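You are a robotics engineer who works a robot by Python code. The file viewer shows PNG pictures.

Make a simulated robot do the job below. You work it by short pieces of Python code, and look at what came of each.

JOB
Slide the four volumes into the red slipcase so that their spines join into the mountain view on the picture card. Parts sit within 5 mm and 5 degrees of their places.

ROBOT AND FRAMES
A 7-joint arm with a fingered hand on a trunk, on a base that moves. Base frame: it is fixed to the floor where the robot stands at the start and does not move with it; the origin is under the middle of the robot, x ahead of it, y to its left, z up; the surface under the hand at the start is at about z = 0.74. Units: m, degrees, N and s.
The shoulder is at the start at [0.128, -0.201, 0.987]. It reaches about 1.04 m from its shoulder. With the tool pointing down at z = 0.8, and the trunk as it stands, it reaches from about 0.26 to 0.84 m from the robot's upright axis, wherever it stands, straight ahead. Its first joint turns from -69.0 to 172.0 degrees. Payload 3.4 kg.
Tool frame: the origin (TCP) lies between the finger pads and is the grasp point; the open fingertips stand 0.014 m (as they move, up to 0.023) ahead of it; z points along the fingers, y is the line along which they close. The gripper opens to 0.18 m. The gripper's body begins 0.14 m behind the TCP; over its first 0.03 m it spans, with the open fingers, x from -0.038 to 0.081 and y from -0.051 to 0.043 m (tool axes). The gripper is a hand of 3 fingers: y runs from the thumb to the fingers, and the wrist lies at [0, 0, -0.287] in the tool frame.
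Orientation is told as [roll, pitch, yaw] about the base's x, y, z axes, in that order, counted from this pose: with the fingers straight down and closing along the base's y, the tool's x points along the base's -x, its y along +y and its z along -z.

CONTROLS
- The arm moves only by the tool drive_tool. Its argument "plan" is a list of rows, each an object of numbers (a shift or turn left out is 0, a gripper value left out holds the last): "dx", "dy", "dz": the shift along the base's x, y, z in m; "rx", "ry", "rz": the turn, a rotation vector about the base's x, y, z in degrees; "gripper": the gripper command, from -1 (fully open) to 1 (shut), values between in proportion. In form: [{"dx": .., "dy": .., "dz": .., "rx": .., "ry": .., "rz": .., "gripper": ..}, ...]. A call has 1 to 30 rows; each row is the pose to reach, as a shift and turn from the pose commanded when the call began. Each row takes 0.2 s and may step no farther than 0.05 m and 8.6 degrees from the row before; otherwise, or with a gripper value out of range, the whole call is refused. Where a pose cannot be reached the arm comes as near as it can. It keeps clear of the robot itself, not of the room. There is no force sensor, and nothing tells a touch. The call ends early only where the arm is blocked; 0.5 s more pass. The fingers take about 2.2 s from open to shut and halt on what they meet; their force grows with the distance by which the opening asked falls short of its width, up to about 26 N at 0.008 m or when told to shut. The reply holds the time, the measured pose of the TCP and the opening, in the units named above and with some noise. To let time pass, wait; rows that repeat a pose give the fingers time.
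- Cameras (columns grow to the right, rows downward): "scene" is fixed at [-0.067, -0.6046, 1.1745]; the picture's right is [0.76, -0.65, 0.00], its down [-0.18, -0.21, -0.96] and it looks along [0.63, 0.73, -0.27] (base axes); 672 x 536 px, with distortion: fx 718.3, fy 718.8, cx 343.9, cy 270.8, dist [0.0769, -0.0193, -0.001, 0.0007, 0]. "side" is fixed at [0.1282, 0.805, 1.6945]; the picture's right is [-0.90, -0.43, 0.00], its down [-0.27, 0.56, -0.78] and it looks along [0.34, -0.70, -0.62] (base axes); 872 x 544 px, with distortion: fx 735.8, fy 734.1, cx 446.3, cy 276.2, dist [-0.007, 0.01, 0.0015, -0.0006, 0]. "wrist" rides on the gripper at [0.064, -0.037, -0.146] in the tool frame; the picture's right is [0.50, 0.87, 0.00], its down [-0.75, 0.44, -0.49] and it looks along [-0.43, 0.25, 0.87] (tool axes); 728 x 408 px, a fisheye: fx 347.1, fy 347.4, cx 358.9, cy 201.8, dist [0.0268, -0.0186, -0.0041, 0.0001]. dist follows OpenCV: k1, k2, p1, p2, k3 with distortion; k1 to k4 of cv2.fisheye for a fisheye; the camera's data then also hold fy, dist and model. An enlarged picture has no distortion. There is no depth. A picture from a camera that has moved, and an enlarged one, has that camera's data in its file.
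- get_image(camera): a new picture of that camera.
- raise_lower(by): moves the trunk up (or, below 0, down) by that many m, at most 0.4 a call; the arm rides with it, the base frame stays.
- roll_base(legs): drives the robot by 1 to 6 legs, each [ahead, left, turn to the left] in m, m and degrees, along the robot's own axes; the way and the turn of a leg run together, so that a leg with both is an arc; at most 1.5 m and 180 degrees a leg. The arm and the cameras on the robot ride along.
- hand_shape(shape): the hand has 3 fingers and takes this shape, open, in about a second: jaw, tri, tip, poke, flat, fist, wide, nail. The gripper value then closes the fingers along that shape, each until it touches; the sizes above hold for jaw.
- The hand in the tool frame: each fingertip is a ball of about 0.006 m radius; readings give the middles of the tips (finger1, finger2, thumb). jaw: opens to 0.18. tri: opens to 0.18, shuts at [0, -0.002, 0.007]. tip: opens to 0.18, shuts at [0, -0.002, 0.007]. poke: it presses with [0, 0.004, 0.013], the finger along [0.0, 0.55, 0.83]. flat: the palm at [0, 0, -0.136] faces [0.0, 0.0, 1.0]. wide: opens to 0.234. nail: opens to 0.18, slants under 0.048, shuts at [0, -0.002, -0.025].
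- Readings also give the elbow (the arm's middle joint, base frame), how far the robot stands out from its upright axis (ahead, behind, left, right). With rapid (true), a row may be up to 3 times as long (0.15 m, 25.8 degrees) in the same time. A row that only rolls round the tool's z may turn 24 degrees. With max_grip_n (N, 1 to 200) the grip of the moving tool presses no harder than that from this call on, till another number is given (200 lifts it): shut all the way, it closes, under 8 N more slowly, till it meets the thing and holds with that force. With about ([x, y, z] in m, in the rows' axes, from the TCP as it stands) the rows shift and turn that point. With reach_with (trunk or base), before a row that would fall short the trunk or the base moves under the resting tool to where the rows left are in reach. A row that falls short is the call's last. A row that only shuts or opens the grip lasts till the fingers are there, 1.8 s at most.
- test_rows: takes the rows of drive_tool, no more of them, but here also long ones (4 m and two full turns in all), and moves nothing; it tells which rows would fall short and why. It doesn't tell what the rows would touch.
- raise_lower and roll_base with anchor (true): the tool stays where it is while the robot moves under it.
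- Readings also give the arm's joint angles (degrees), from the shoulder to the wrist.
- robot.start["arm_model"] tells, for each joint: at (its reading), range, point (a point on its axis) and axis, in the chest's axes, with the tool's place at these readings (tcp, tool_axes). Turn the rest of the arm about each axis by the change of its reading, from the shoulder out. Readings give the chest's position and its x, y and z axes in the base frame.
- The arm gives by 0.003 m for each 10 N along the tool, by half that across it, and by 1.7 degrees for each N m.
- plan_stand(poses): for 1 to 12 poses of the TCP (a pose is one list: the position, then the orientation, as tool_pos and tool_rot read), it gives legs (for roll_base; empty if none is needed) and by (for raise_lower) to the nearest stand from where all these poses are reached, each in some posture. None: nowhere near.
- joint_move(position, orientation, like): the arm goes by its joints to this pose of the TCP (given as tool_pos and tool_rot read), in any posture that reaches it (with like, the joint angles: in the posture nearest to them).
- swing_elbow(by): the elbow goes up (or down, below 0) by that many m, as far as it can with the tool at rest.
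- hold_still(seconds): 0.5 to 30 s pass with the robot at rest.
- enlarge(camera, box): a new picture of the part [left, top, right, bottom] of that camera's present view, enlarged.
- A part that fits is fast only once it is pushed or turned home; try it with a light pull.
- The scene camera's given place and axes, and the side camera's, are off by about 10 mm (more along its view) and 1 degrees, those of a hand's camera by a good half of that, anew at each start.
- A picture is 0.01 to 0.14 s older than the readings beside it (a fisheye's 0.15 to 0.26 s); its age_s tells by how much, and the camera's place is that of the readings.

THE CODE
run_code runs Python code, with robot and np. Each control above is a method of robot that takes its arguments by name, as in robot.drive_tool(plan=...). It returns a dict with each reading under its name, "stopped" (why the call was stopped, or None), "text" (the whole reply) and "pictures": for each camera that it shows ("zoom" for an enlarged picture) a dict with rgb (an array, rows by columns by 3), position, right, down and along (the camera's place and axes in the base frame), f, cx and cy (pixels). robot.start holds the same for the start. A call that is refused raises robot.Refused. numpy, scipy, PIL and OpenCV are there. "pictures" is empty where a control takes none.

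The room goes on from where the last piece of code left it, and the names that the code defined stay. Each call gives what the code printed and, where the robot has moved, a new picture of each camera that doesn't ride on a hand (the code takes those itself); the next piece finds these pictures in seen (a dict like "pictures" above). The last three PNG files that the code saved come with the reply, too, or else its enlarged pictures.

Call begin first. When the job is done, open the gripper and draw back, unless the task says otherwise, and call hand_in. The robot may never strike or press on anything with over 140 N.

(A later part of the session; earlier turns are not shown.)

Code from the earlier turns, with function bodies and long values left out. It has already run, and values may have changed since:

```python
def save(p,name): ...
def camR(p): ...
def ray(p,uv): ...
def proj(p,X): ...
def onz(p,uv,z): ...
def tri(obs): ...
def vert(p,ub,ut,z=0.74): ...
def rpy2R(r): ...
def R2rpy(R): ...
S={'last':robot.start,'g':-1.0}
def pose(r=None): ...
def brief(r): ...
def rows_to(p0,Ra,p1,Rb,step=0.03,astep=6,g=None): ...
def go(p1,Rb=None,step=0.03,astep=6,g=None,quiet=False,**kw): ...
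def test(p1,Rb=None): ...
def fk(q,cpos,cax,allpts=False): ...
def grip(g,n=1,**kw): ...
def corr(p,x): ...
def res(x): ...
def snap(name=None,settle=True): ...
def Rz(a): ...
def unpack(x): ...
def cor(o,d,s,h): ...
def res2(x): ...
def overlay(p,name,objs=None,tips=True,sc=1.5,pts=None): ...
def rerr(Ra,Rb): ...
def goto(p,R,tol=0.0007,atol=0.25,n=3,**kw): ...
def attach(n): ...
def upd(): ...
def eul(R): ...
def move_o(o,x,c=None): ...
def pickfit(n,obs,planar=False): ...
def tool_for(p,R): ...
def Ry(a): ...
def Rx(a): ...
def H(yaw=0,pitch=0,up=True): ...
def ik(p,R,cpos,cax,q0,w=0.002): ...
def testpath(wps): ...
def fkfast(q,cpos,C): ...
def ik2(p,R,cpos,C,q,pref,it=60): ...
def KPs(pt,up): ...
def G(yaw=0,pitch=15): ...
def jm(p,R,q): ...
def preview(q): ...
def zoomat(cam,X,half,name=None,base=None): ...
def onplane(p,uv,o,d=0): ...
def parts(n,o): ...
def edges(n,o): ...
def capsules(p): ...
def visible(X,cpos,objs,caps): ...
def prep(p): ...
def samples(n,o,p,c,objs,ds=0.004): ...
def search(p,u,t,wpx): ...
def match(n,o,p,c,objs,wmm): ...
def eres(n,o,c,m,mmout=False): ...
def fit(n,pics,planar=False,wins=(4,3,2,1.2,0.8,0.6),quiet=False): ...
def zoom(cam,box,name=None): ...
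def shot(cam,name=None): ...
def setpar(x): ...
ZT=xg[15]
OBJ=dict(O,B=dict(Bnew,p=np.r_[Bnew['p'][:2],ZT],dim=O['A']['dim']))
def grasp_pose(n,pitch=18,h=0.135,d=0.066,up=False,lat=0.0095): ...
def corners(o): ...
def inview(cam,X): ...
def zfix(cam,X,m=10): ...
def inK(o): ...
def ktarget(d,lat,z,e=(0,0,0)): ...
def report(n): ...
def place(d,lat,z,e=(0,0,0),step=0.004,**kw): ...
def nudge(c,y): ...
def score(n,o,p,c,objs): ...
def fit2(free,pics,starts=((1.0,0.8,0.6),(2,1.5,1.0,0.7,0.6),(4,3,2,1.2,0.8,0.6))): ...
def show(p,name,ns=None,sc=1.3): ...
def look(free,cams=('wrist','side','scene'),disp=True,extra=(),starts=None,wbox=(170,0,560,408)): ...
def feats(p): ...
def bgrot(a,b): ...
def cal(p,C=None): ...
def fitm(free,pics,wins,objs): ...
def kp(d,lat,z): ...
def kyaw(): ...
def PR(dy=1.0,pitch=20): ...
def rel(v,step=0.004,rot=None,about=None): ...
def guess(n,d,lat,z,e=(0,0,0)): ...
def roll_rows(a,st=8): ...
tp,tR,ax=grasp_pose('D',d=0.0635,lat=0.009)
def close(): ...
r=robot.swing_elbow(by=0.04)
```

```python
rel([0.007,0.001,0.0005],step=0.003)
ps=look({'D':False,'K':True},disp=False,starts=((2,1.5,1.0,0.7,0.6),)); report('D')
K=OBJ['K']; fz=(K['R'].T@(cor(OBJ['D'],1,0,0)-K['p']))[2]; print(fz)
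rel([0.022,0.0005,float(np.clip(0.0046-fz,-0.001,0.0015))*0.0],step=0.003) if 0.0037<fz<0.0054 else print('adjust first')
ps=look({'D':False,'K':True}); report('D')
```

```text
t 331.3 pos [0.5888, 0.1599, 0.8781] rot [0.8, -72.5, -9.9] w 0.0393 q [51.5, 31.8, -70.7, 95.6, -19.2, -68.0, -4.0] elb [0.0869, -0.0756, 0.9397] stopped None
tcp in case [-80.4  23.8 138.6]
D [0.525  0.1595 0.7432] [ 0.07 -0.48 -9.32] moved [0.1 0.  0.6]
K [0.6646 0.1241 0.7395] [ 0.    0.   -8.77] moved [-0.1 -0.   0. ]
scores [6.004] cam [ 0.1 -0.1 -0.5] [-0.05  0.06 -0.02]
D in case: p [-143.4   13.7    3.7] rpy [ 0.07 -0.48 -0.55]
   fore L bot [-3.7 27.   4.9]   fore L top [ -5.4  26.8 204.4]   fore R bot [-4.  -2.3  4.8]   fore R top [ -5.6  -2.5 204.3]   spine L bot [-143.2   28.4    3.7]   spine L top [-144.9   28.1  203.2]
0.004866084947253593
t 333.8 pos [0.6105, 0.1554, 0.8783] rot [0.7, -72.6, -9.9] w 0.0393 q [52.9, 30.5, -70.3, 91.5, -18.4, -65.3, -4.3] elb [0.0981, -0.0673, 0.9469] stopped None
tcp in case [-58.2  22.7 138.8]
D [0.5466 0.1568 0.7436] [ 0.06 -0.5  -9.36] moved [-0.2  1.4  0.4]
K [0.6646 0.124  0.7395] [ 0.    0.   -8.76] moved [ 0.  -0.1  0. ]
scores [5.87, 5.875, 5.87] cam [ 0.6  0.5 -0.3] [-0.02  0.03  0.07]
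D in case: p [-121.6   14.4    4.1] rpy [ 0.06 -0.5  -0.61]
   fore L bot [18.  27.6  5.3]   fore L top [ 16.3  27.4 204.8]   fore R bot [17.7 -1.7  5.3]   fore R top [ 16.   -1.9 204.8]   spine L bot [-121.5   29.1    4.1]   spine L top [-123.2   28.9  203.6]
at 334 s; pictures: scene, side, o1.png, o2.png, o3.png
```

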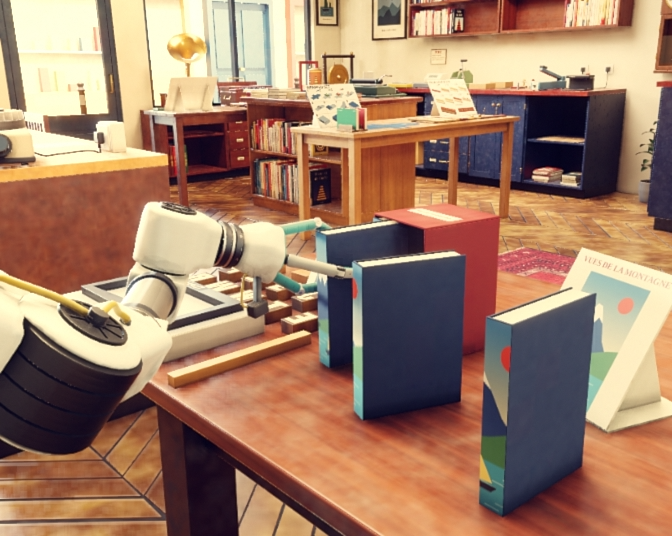

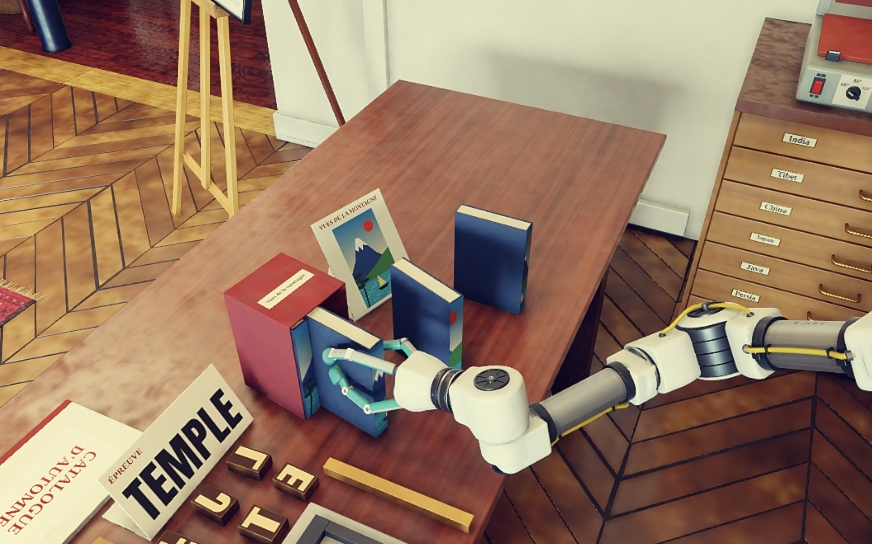

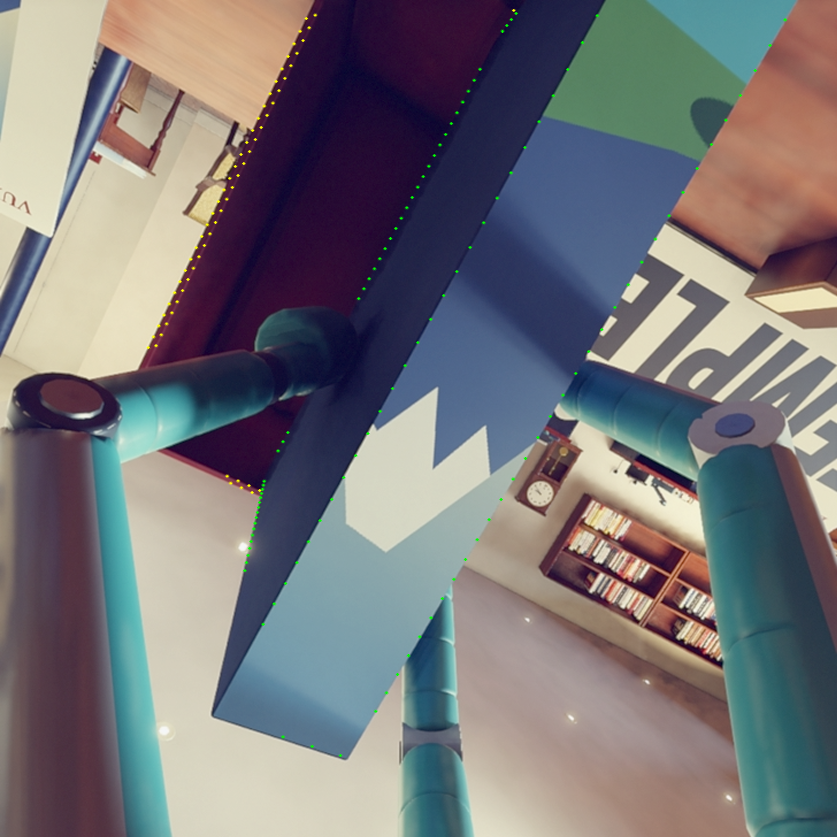

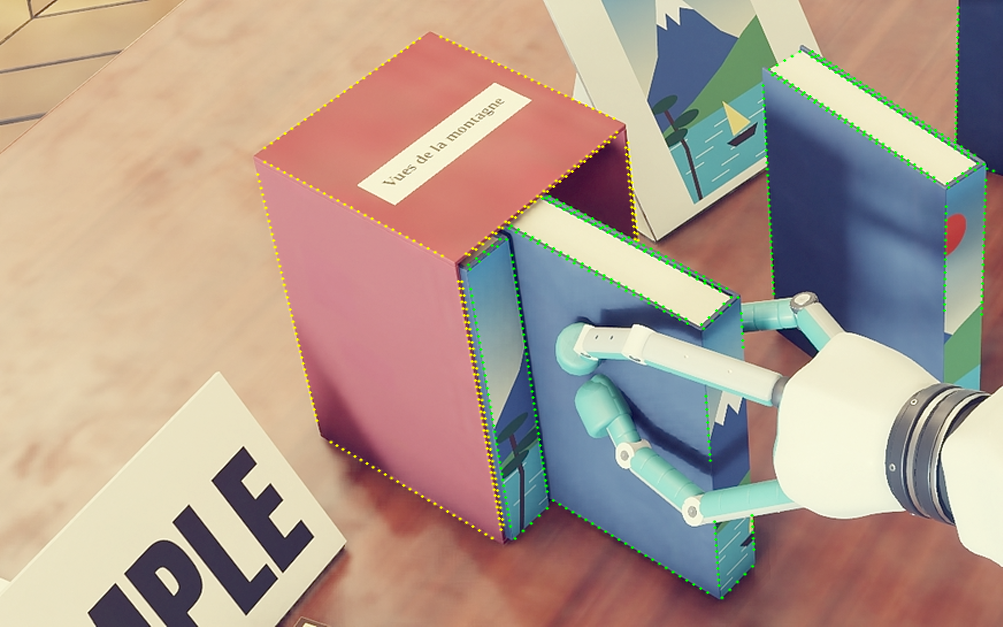

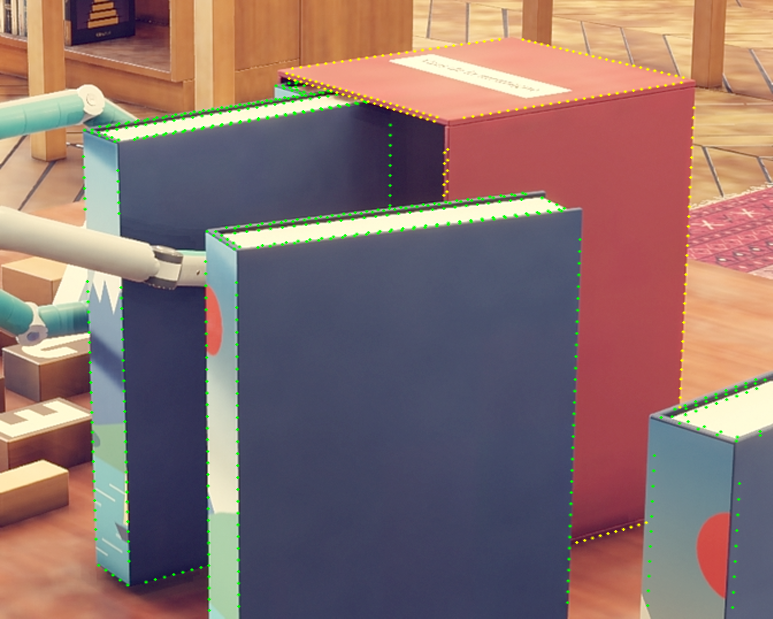

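```python
rel([0.0195,0.002,-0.0016],step=0.003,rot=[0,0,0.6])
ps=look({'D':False,'K':True},disp=False); report('D')
```

```text
t 336.0 pos [0.6313, 0.1547, 0.8778] rot [1.4, -72.5, -9.9] w 0.0393 q [54.1, 29.3, -70.0, 87.5, -17.5, -62.0, -4.5] elb [0.1063, -0.0624, 0.9494] stopped None
tcp in case [-37.6  25.3 138.3]
D [0.5664 0.1552 0.742 ] [ 0.13 -0.39 -8.82] moved [-0.5 -0.5 -1.2]
K [0.6646 0.1242 0.7395] [ 0.    0.   -8.86] moved [-0.  0.  0.]
scores [5.845, 5.843, 5.844] cam [ 0.4  0.1 -0.4] [-0.02  0.03  0.02]
D in case: p [-101.8   15.6    2.5] rpy [ 0.13 -0.39  0.04]
   fore L bot [37.7 30.4  3.5]   fore L top [ 36.4  29.9 203. ]   fore R bot [37.8  1.   3.4]   fore R top [ 36.4   0.6 202.9]   spine L bot [-101.8   30.3    2.5]   spine L top [-103.1   29.8  202. ]
at 337 s; pictures: scene, side, 465_zoom.png, 466_zoom.png, 467_zoom.png
```

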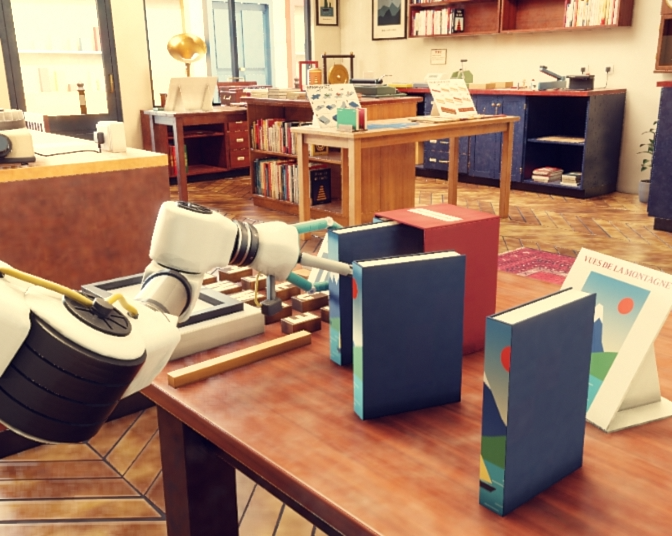

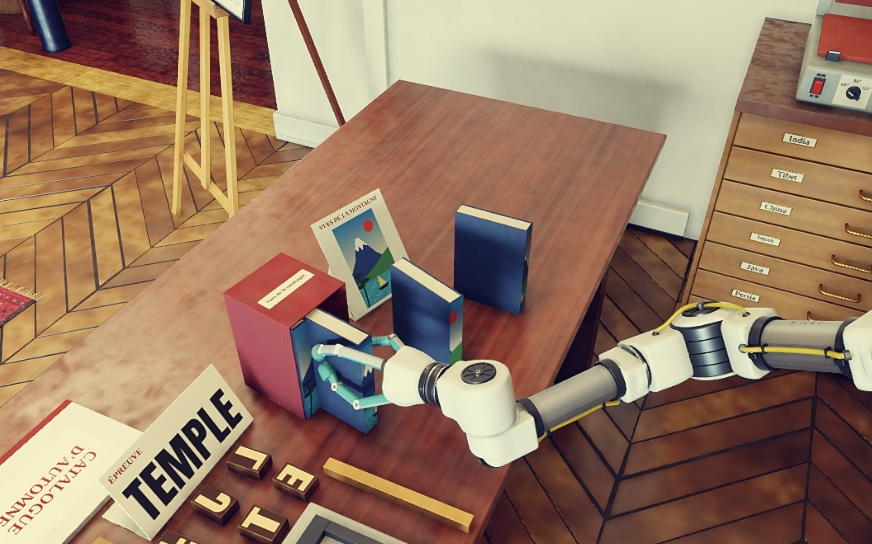

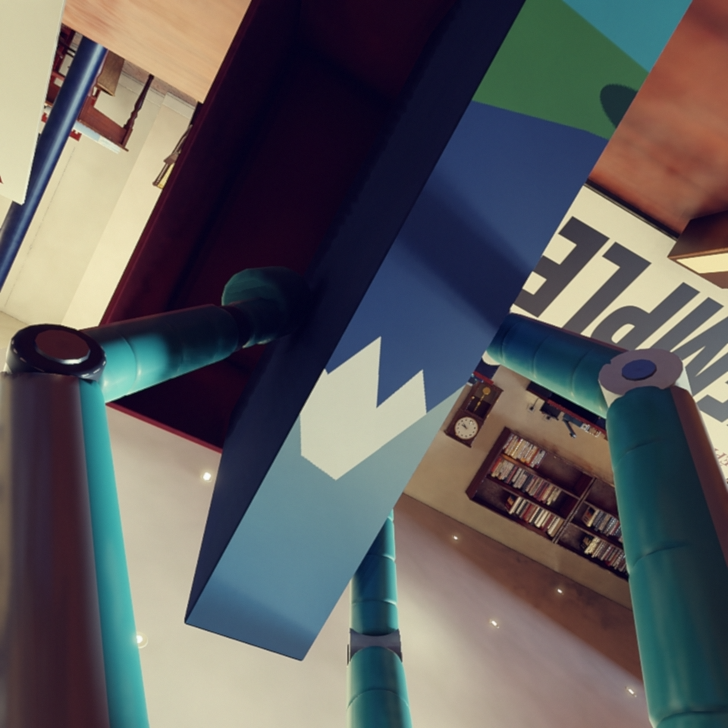

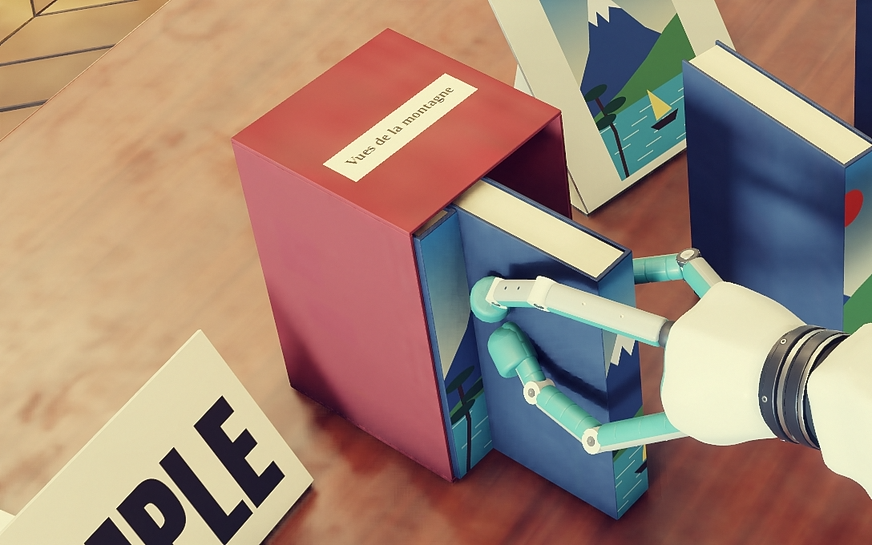

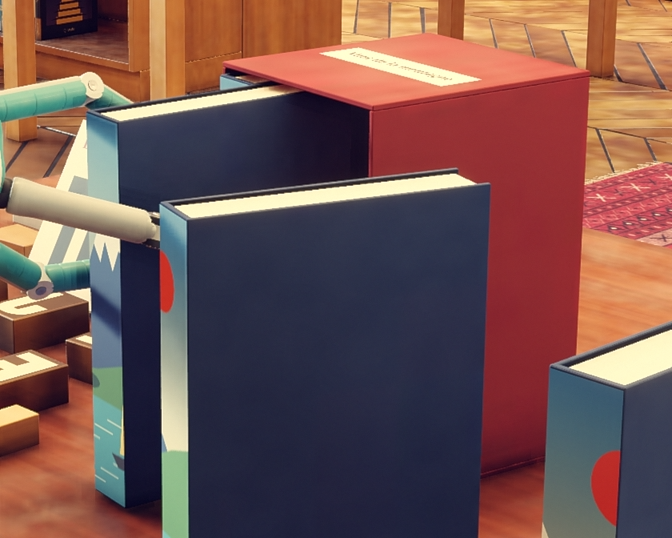

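```python
rel([0,0.0004,-0.0005],step=0.001)
def release(n):
    for g in [0.56,0.5,0.44,0.38]: grip(g,n=2)
    S['held']=None
    rel([-0.015,0,0],step=0.005); grip(0.2)
    rel([-0.09,0,0],step=0.015)
    p,e=inK(OBJ[n]); guess(n,p[0],p[1],0.0,(0,-np.degrees(0.003/-p[0]),e[2]))
    ps=look({n:False,'K':True},disp=False); report(n)
release('D')
lat=inK(OBJ['D'])[0][1]-0.001
grip(0.95,n=2)
go(kp(-0.135,lat,0.07),PR(),step=0.012,astep=5)
goto(kp(-0.126,lat,0.07),PR(),tol=0.0012,atol=0.6)
overlay(shot('wrist'),'o3')
```

```text
t 337.0 pos [0.6312, 0.1548, 0.8777] rot [1.4, -72.5, -9.9] w 0.0393 q [54.1, 29.3, -70.0, 87.5, -17.6, -62.0, -4.5] elb [0.1063, -0.0624, 0.9494] stopped None
tcp in case [-37.7  25.1 138.2]
g 0.56 w 0.0368 tips [[0.0098, 0.0077, 0.0053], [-0.0104, 0.0078, 0.0052], [-0.0011, -0.0315, 0.0068]] pos [0.6294, 0.1566, 0.8776] rot [0.8, -72.6, -9.4] None
g 0.5 w 0.0464 tips [[0.0237, 0.0154, 0.0066], [-0.0237, 0.015, 0.0067], [-0.0011, -0.0315, 0.0068]] pos [0.6302, 0.1561, 0.8764] rot [0.9, -72.5, -9.5] None
g 0.44 w 0.0505 tips [[0.0274, 0.0154, 0.0067], [-0.0269, 0.016, 0.0066], [-0.0007, -0.0314, 0.007]] pos [0.6302, 0.155, 0.8758] rot [0.9, -72.5, -9.5] None
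g 0.38 w 0.0553 tips [[0.0295, 0.0171, 0.0069], [-0.0293, 0.0168, 0.0075], [0.001, -0.0348, 0.0089]] pos [0.6302, 0.1551, 0.8758] rot [0.9, -72.5, -9.5] None
t 343.2 pos [0.6159, 0.1586, 0.8764] rot [1.1, -72.5, -9.5] w 0.0554 q [52.8, 29.9, -69.9, 90.0, -18.4, -63.6, -4.4] elb [0.1004, -0.0666, 0.9422] stopped None
tcp in case [-53.4  26.5 136.9]
g 0.2 w 0.0713 tips [[0.036, 0.0207, 0.0068], [-0.036, 0.0209, 0.007], [0.0, -0.0426, 0.0077]] pos [0.6158, 0.1587, 0.8763] rot [1.0, -72.5, -9.5] None
t 345.7 pos [0.5256, 0.1713, 0.8761] rot [1.0, -72.5, -9.4] w 0.0713 q [46.6, 34.0, -71.1, 105.8, -22.6, -74.5, -4.3] elb [0.0629, -0.0908, 0.9262] stopped None
tcp in case [-144.6   25.2  136.6]
D [0.5668 0.155  0.7394] [-0.02 -1.62 -8.81] moved [ 0.4 -0.2 -0.1]
K [0.6647 0.1242 0.7395] [ 0.   0.  -8.9] moved [0. 0. 0.]
scores [5.765, 5.766, 5.765] cam [ 0.2  0.2 -0.3] [-0.03  0.03 -0.03]
D in case: p [-101.5   15.2   -0.1] rpy [-0.02 -1.62  0.08]
   fore L bot [38.  30.1  3.9]   fore L top [ 32.3  30.2 203.3]   fore R bot [38.   0.8  3.9]   fore R top [ 32.4   0.8 203.3]   spine L bot [-101.5   29.9   -0.1]   spine L top [-107.2   29.9  199.4]
g 0.95 w 0.0058 tips [[0.007, 0.0039, 0.0067], [-0.0075, 0.0035, 0.0068], [-0.0005, -0.0093, 0.0073]] pos [0.5258, 0.1714, 0.8762] rot [1.1, -72.5, -9.6] None
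t 349.9 pos [0.5338, 0.1596, 0.8094] rot [-53.8, -54.4, 51.5] w 0.0061 q [50.9, 36.7, -81.8, 99.4, -21.4, -69.6, -23.8] elb [0.0743, -0.1032, 0.946] stopped None
t 350.7 pos [0.542, 0.1576, 0.809] rot [-53.8, -54.4, 51.4] w 0.0061 q [51.4, 36.4, -81.5, 98.0, -20.9, -68.4, -23.9] elb [0.0741, -0.1009, 0.9454] stopped None
at 351 s; pictures: scene, side, o3.png
```

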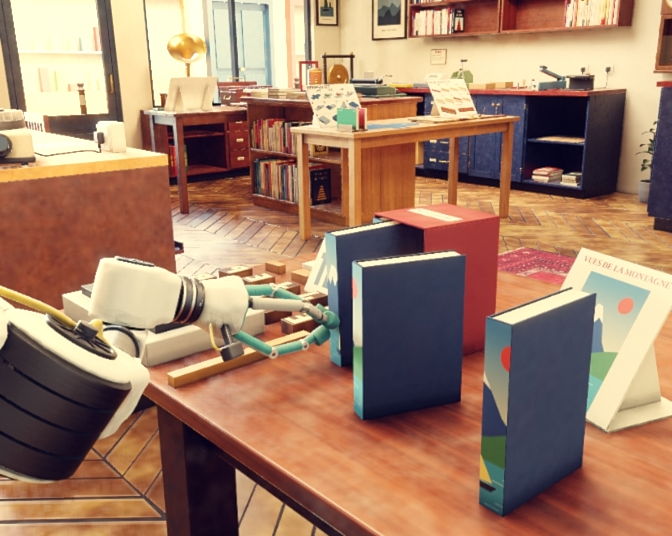

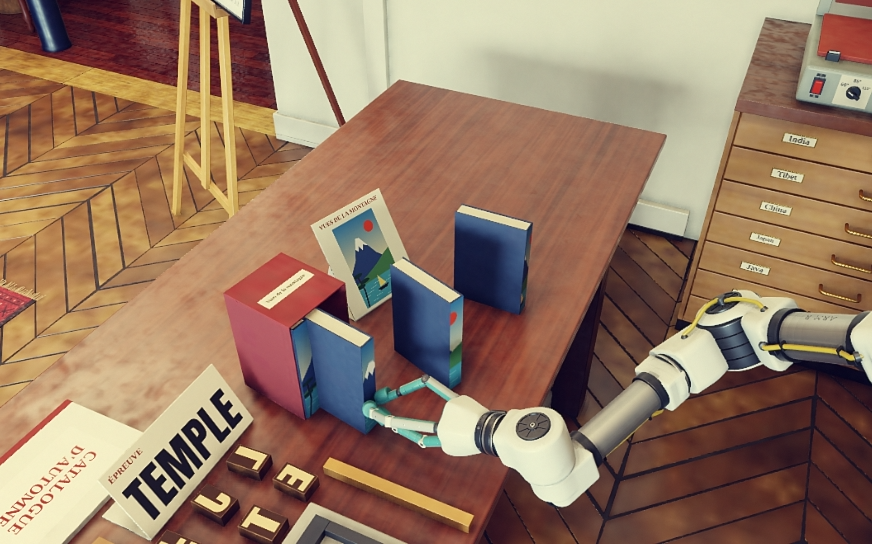

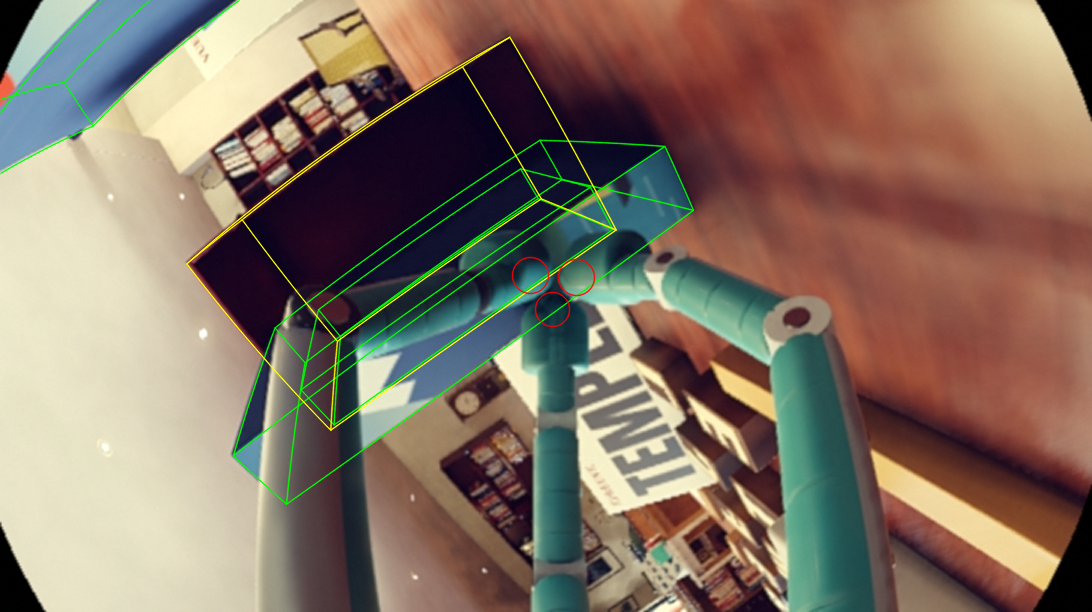

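```python
rel([0.05,0.0006,0.001])
guess('D',-0.0595,0.0155,0.003)
ps=look({'D':False,'K':True},disp=False); report('D')
rel([0.049,0.0006,0.0005])
guess('D',-0.0105,0.0158,0.003)
ps=look({'D':False,'K':True}); report('D')
```

```text
t 353.8 pos [0.5935, 0.15, 0.8109] rot [-53.8, -54.4, 51.4] w 0.0045 q [54.5, 33.6, -81.0, 89.2, -18.5, -62.4, -24.1] elb [0.0906, -0.0862, 0.9548] stopped None
tcp in case [-74.3  14.4  71.4]
D [0.61   0.1486 0.7422] [ 0.02 -0.11 -8.89] moved [ 1.5 -0.2 -0.1]
K [0.6648 0.1243 0.7395] [ 0.   0.  -8.9] moved [0.2 0.  0. ]
scores [5.614, 5.615, 5.617] cam [ 0.   0.1 -0.3] [-0.03  0.02  0.01]
D in case: p [-58.   15.5   2.7] rpy [ 0.02 -0.11  0.01]
   fore L bot [81.6 30.2  3. ]   fore L top [ 81.2  30.1 202.5]   fore R bot [81.6  0.9  3. ]   fore R top [ 81.2   0.8 202.5]   spine L bot [-58.   30.2   2.7]   spine L top [-58.3  30.1 202.2]
t 357.4 pos [0.6403, 0.144, 0.8109] rot [-53.8, -54.5, 51.4] w 0.0045 q [57.8, 30.3, -81.0, 79.5, -16.6, -56.1, -24.1] elb [0.112, -0.0651, 0.9615] stopped None
tcp in case [-27.3  15.7  71.4]
D [0.6572 0.1414 0.7428] [ 0.11  0.12 -8.57] moved [0.5 0.  0.2]
K [0.665  0.1242 0.7395] [ 0.    0.   -8.88] moved [ 0.2 -0.1  0. ]
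scores [5.548, 5.548, 5.548] cam [ 0.7 -0.2  0. ] [-0.02  0.01 -0.02]
D in case: p [-10.4  15.8   3.3] rpy [0.11 0.12 0.31]
   fore L bot [129.1  31.2   3. ]   fore L top [129.5  30.8 202.6]   fore R bot [129.2   1.9   3. ]   fore R top [129.6   1.5 202.5]   spine L bot [-10.5  30.4   3.3]   spine L top [-10.   30.1 202.8]
at 358 s; pictures: scene, side, o1.png, o2.png, o3.png
```

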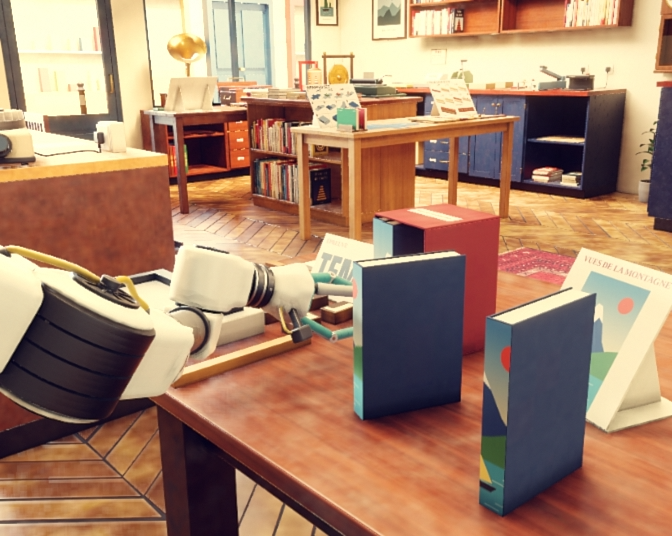

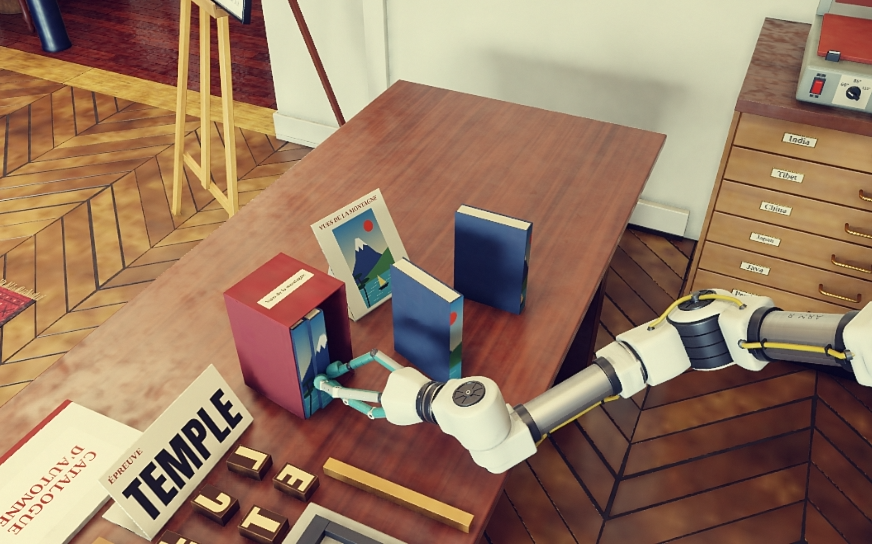

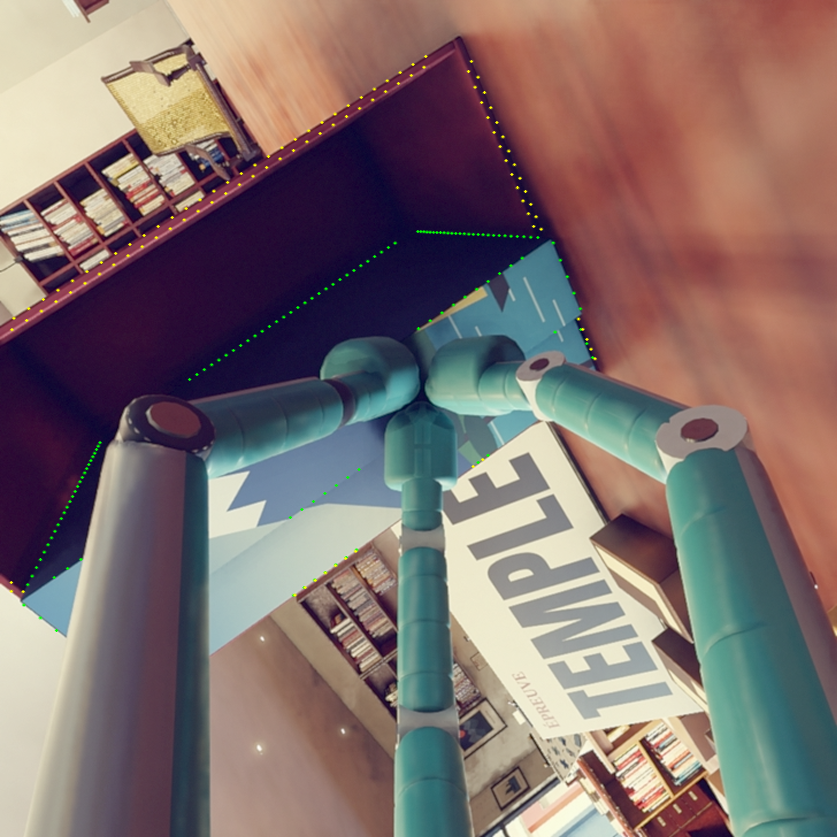

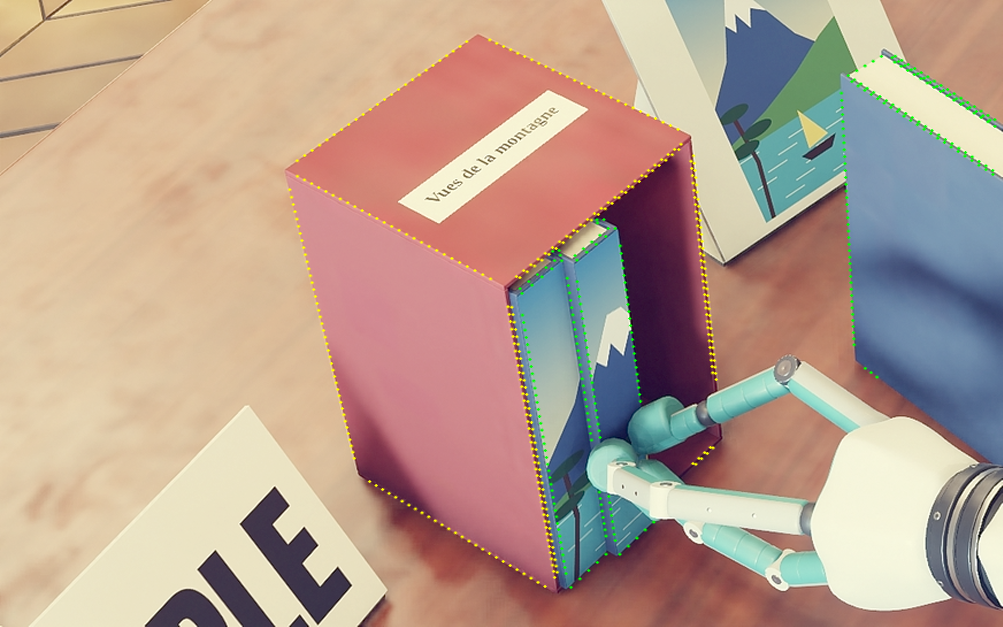

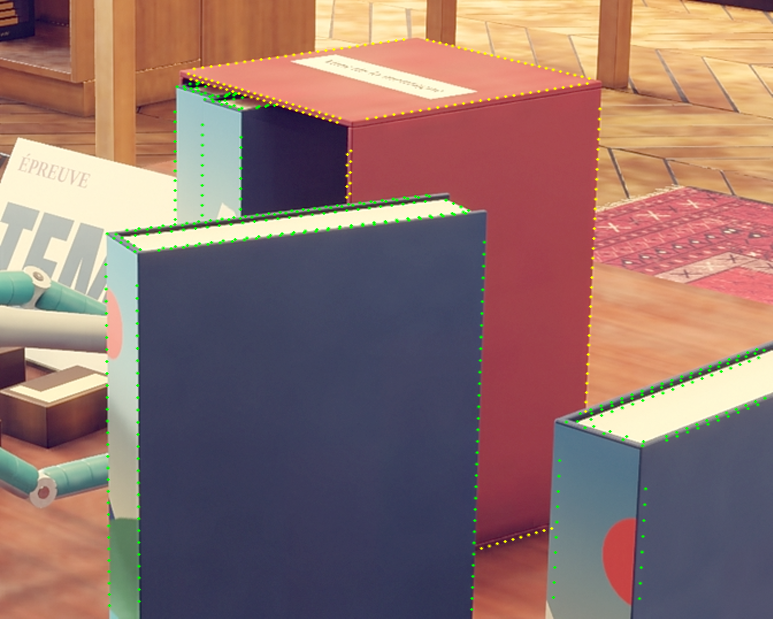

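```python
rel([0.008,0.0002,0],step=0.001)
S['last']=robot.hold_still(seconds=0.5)
rel([-0.06,0,0.01],step=0.008)
go(kp(-0.11,0.02,0.11),G(kyaw(),15),step=0.012,astep=5); grip(-0.3)
guess('A',-0.0041,0.0456,0.0031); guess('D',-0.0041,0.0159,0.0031)
S['Kwide']=True; S['refs']=['K']
ps=look({'D':True,'A':True,'K':True},starts=((1.0,0.8,0.6),(2,1.5,1.0,0.7,0.6))); report('A'); report('D'); S['Kwide']=False
b=shot('wrist'); zoomat('wrist',kp(-0.004,0.031,0.03),55,'o3',b)
```

```text
t 360.2 pos [0.6475, 0.1434, 0.8096] rot [-53.8, -54.5, 51.5] w 0.006 q [58.2, 29.7, -80.9, 77.7, -16.4, -54.9, -24.1] elb [0.1148, -0.0617, 0.9628] stopped None
tcp in case [-20.3  16.3  70.1]
t 362.9 pos [0.5899, 0.1521, 0.8215] rot [-53.7, -54.4, 51.5] w 0.0059 q [55.2, 34.1, -81.1, 91.0, -17.6, -63.6, -24.9] elb [0.0917, -0.0901, 0.9579] stopped None
tcp in case [-78.5  16.   82. ]
t 365.2 pos [0.5594, 0.1602, 0.8495] rot [0.8, -74.9, -10.2] w 0.0059 q [46.6, 32.4, -71.8, 96.1, -27.3, -68.1, 0.8] elb [0.0668, -0.0787, 0.9208] stopped None
g -0.3 w 0.1161 tips [[0.0558, 0.0318, 0.0072], [-0.0559, 0.0321, 0.0074], [0.0002, -0.0647, 0.0072]] pos [0.5595, 0.16, 0.8499] rot [0.7, -75.1, -10.0] None
D [0.6636 0.1404 0.7426] [ 0.    0.   -8.57] moved [0.2 0.2 0. ]
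A [0.6675 0.1704 0.7426] [  0.     0.   -10.96] moved [-0.9 -2.   0. ]
K [0.6651 0.1242 0.7395] [ 0.    0.   -8.87] moved [ 0. -0. -0.]
scores [5.76, 5.844] cam [ 0.6  0.2 -0.4] [-0.04  0.05  0.03]
A in case: p [-4.7 46.1  3.1] rpy [ 0.    0.   -2.09]
   fore L bot [135.3  55.7   3.1]   fore L top [135.3  55.7 202.6]   fore R bot [134.2  26.3   3.1]   fore R top [134.2  26.3 202.6]   spine L bot [-4.2 60.8  3.1]   spine L top [ -4.2  60.8 202.6]
D in case: p [-3.9 15.8  3.1] rpy [0.  0.  0.3]
   fore L bot [135.5  31.2   3.1]   fore L top [135.5  31.2 202.6]   fore R bot [135.7   1.9   3.1]   fore R top [135.7   1.9 202.6]   spine L bot [-4.  30.5  3.1]   spine L top [ -4.   30.5 202.6]
at 367 s; pictures: scene, side, o1.png, o2.png, o3.png
```

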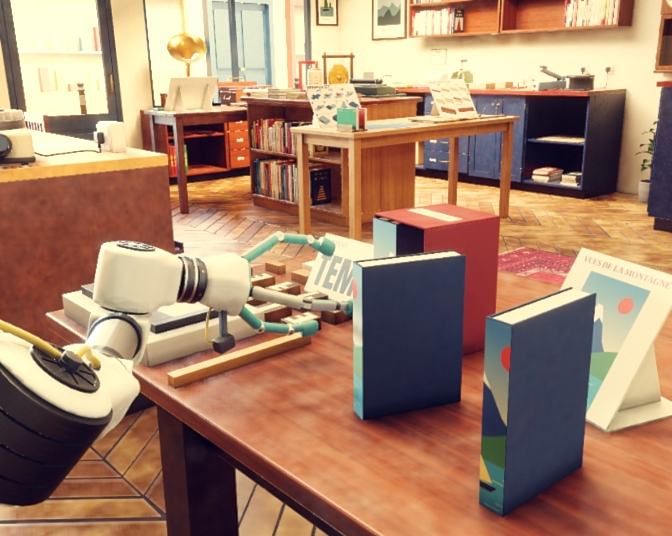

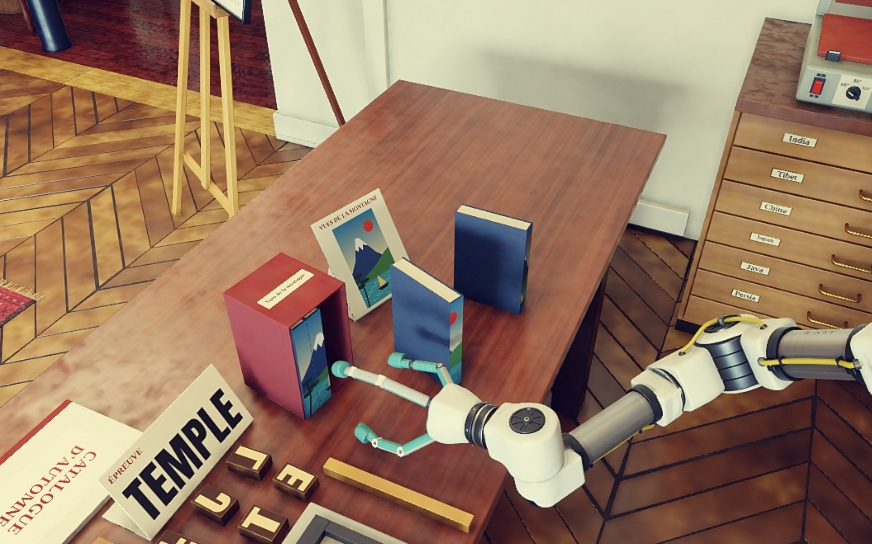

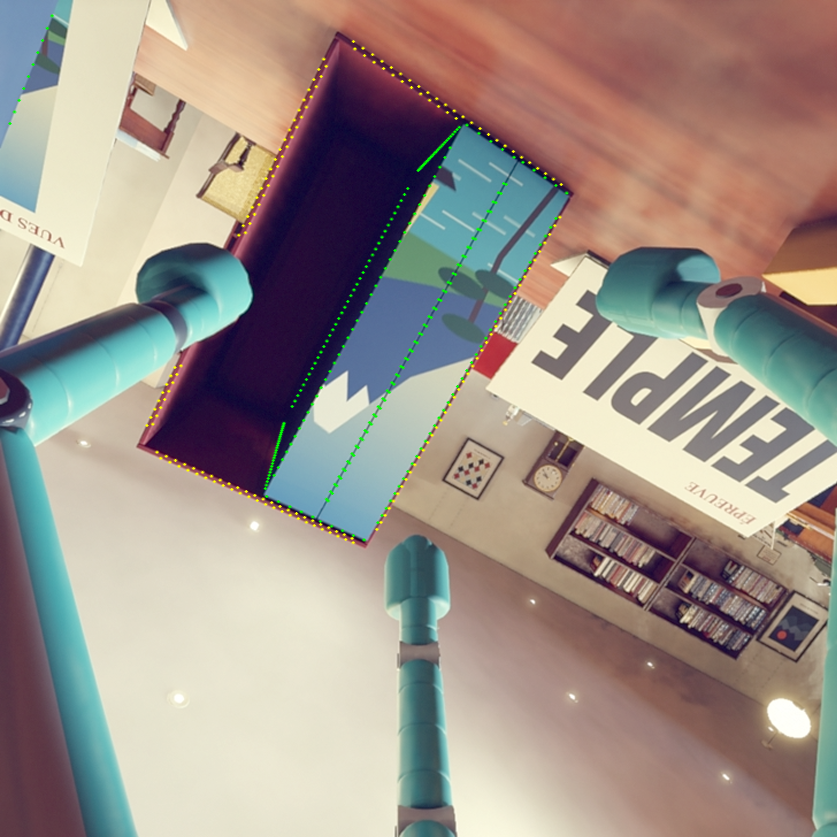

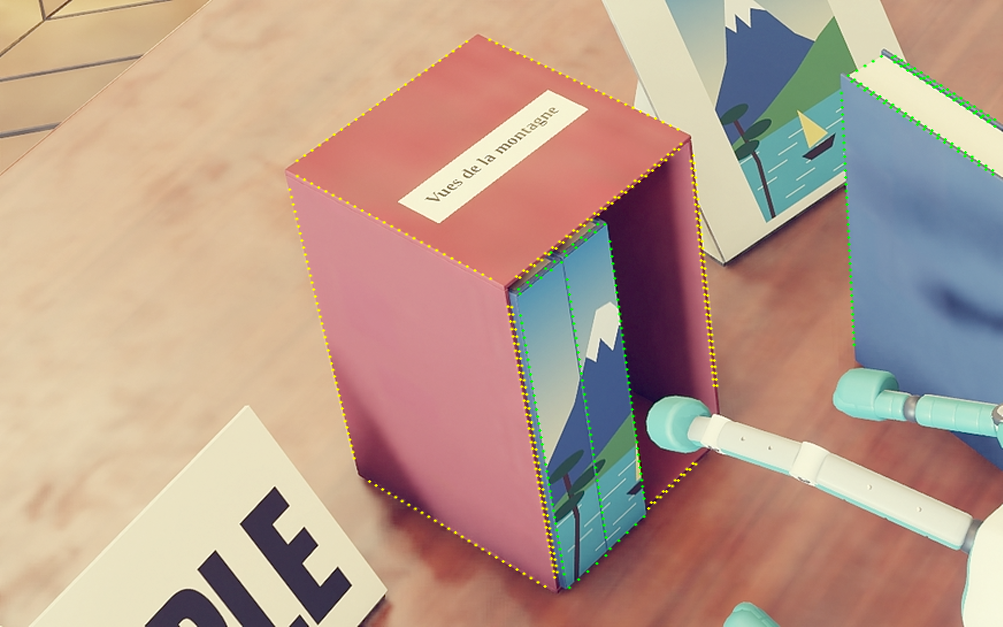

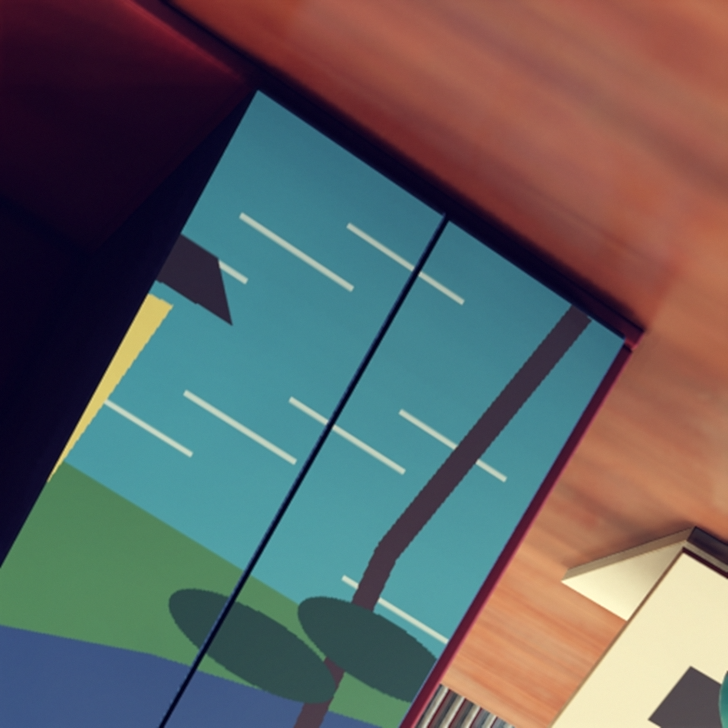

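```python
guess('A',-0.0041,0.0457,0.0031); guess('D',-0.004,0.0158,0.0031)
grip(0.1)
go((0.45,0.17,0.89),G(-4,18),step=0.02)
r=robot.roll_base(legs=[[-0.08,0,0],[0,-0.33,0]]); S['last']=r; brief(r); print(r['robot x, y, heading'])
tp,tR,ax=grasp_pose('B',d=0.0635,lat=0.009)
goto(tp-ax*0.115,tR,step=0.02,tol=0.0015,atol=0.5)
S['refs']=[]
ps=look({'B':True})
```

```text
g 0.1 w 0.0809 tips [[0.0403, 0.0229, 0.006], [-0.0411, 0.0246, 0.0073], [0.0, -0.0467, 0.0075]] pos [0.5595, 0.16, 0.8499] rot [0.8, -75.0, -10.1] None
t 370.2 pos [0.4503, 0.1709, 0.8892] rot [-0.9, -71.9, -3.2] w 0.0811 q [42.6, 41.6, -73.0, 120.9, -24.2, -78.3, -5.8] elb [0.0279, -0.1333, 0.9333] stopped None
t 373.9 pos [0.3731, -0.1514, 0.8904] rot [-1.7, -72.0, -2.2] w 0.0811 q [42.7, 41.4, -73.1, 120.9, -24.2, -78.4, -5.9] elb [-0.0488, -0.4577, 0.9301] stopped None
[-0.2941, -0.0264, 0.5]
t 377.0 pos [0.3997, -0.2173, 0.875] rot [0.4, -71.8, -0.4] w 0.0811 q [41.1, 51.6, -69.4, 117.8, -22.1, -62.2, -2.4] elb [-0.0804, -0.5106, 0.9615] stopped None
B [ 0.4493 -0.2237  0.7395] [0.   0.   0.08] moved [-1.2  1.9 -0. ]
scores [3.78, 6.117, 6.117] cam [-0.  -0.2 -0.5] [-0.04  0.06 -0.03]
at 377 s; pictures: scene, side, o1.png, o2.png, o3.png
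```

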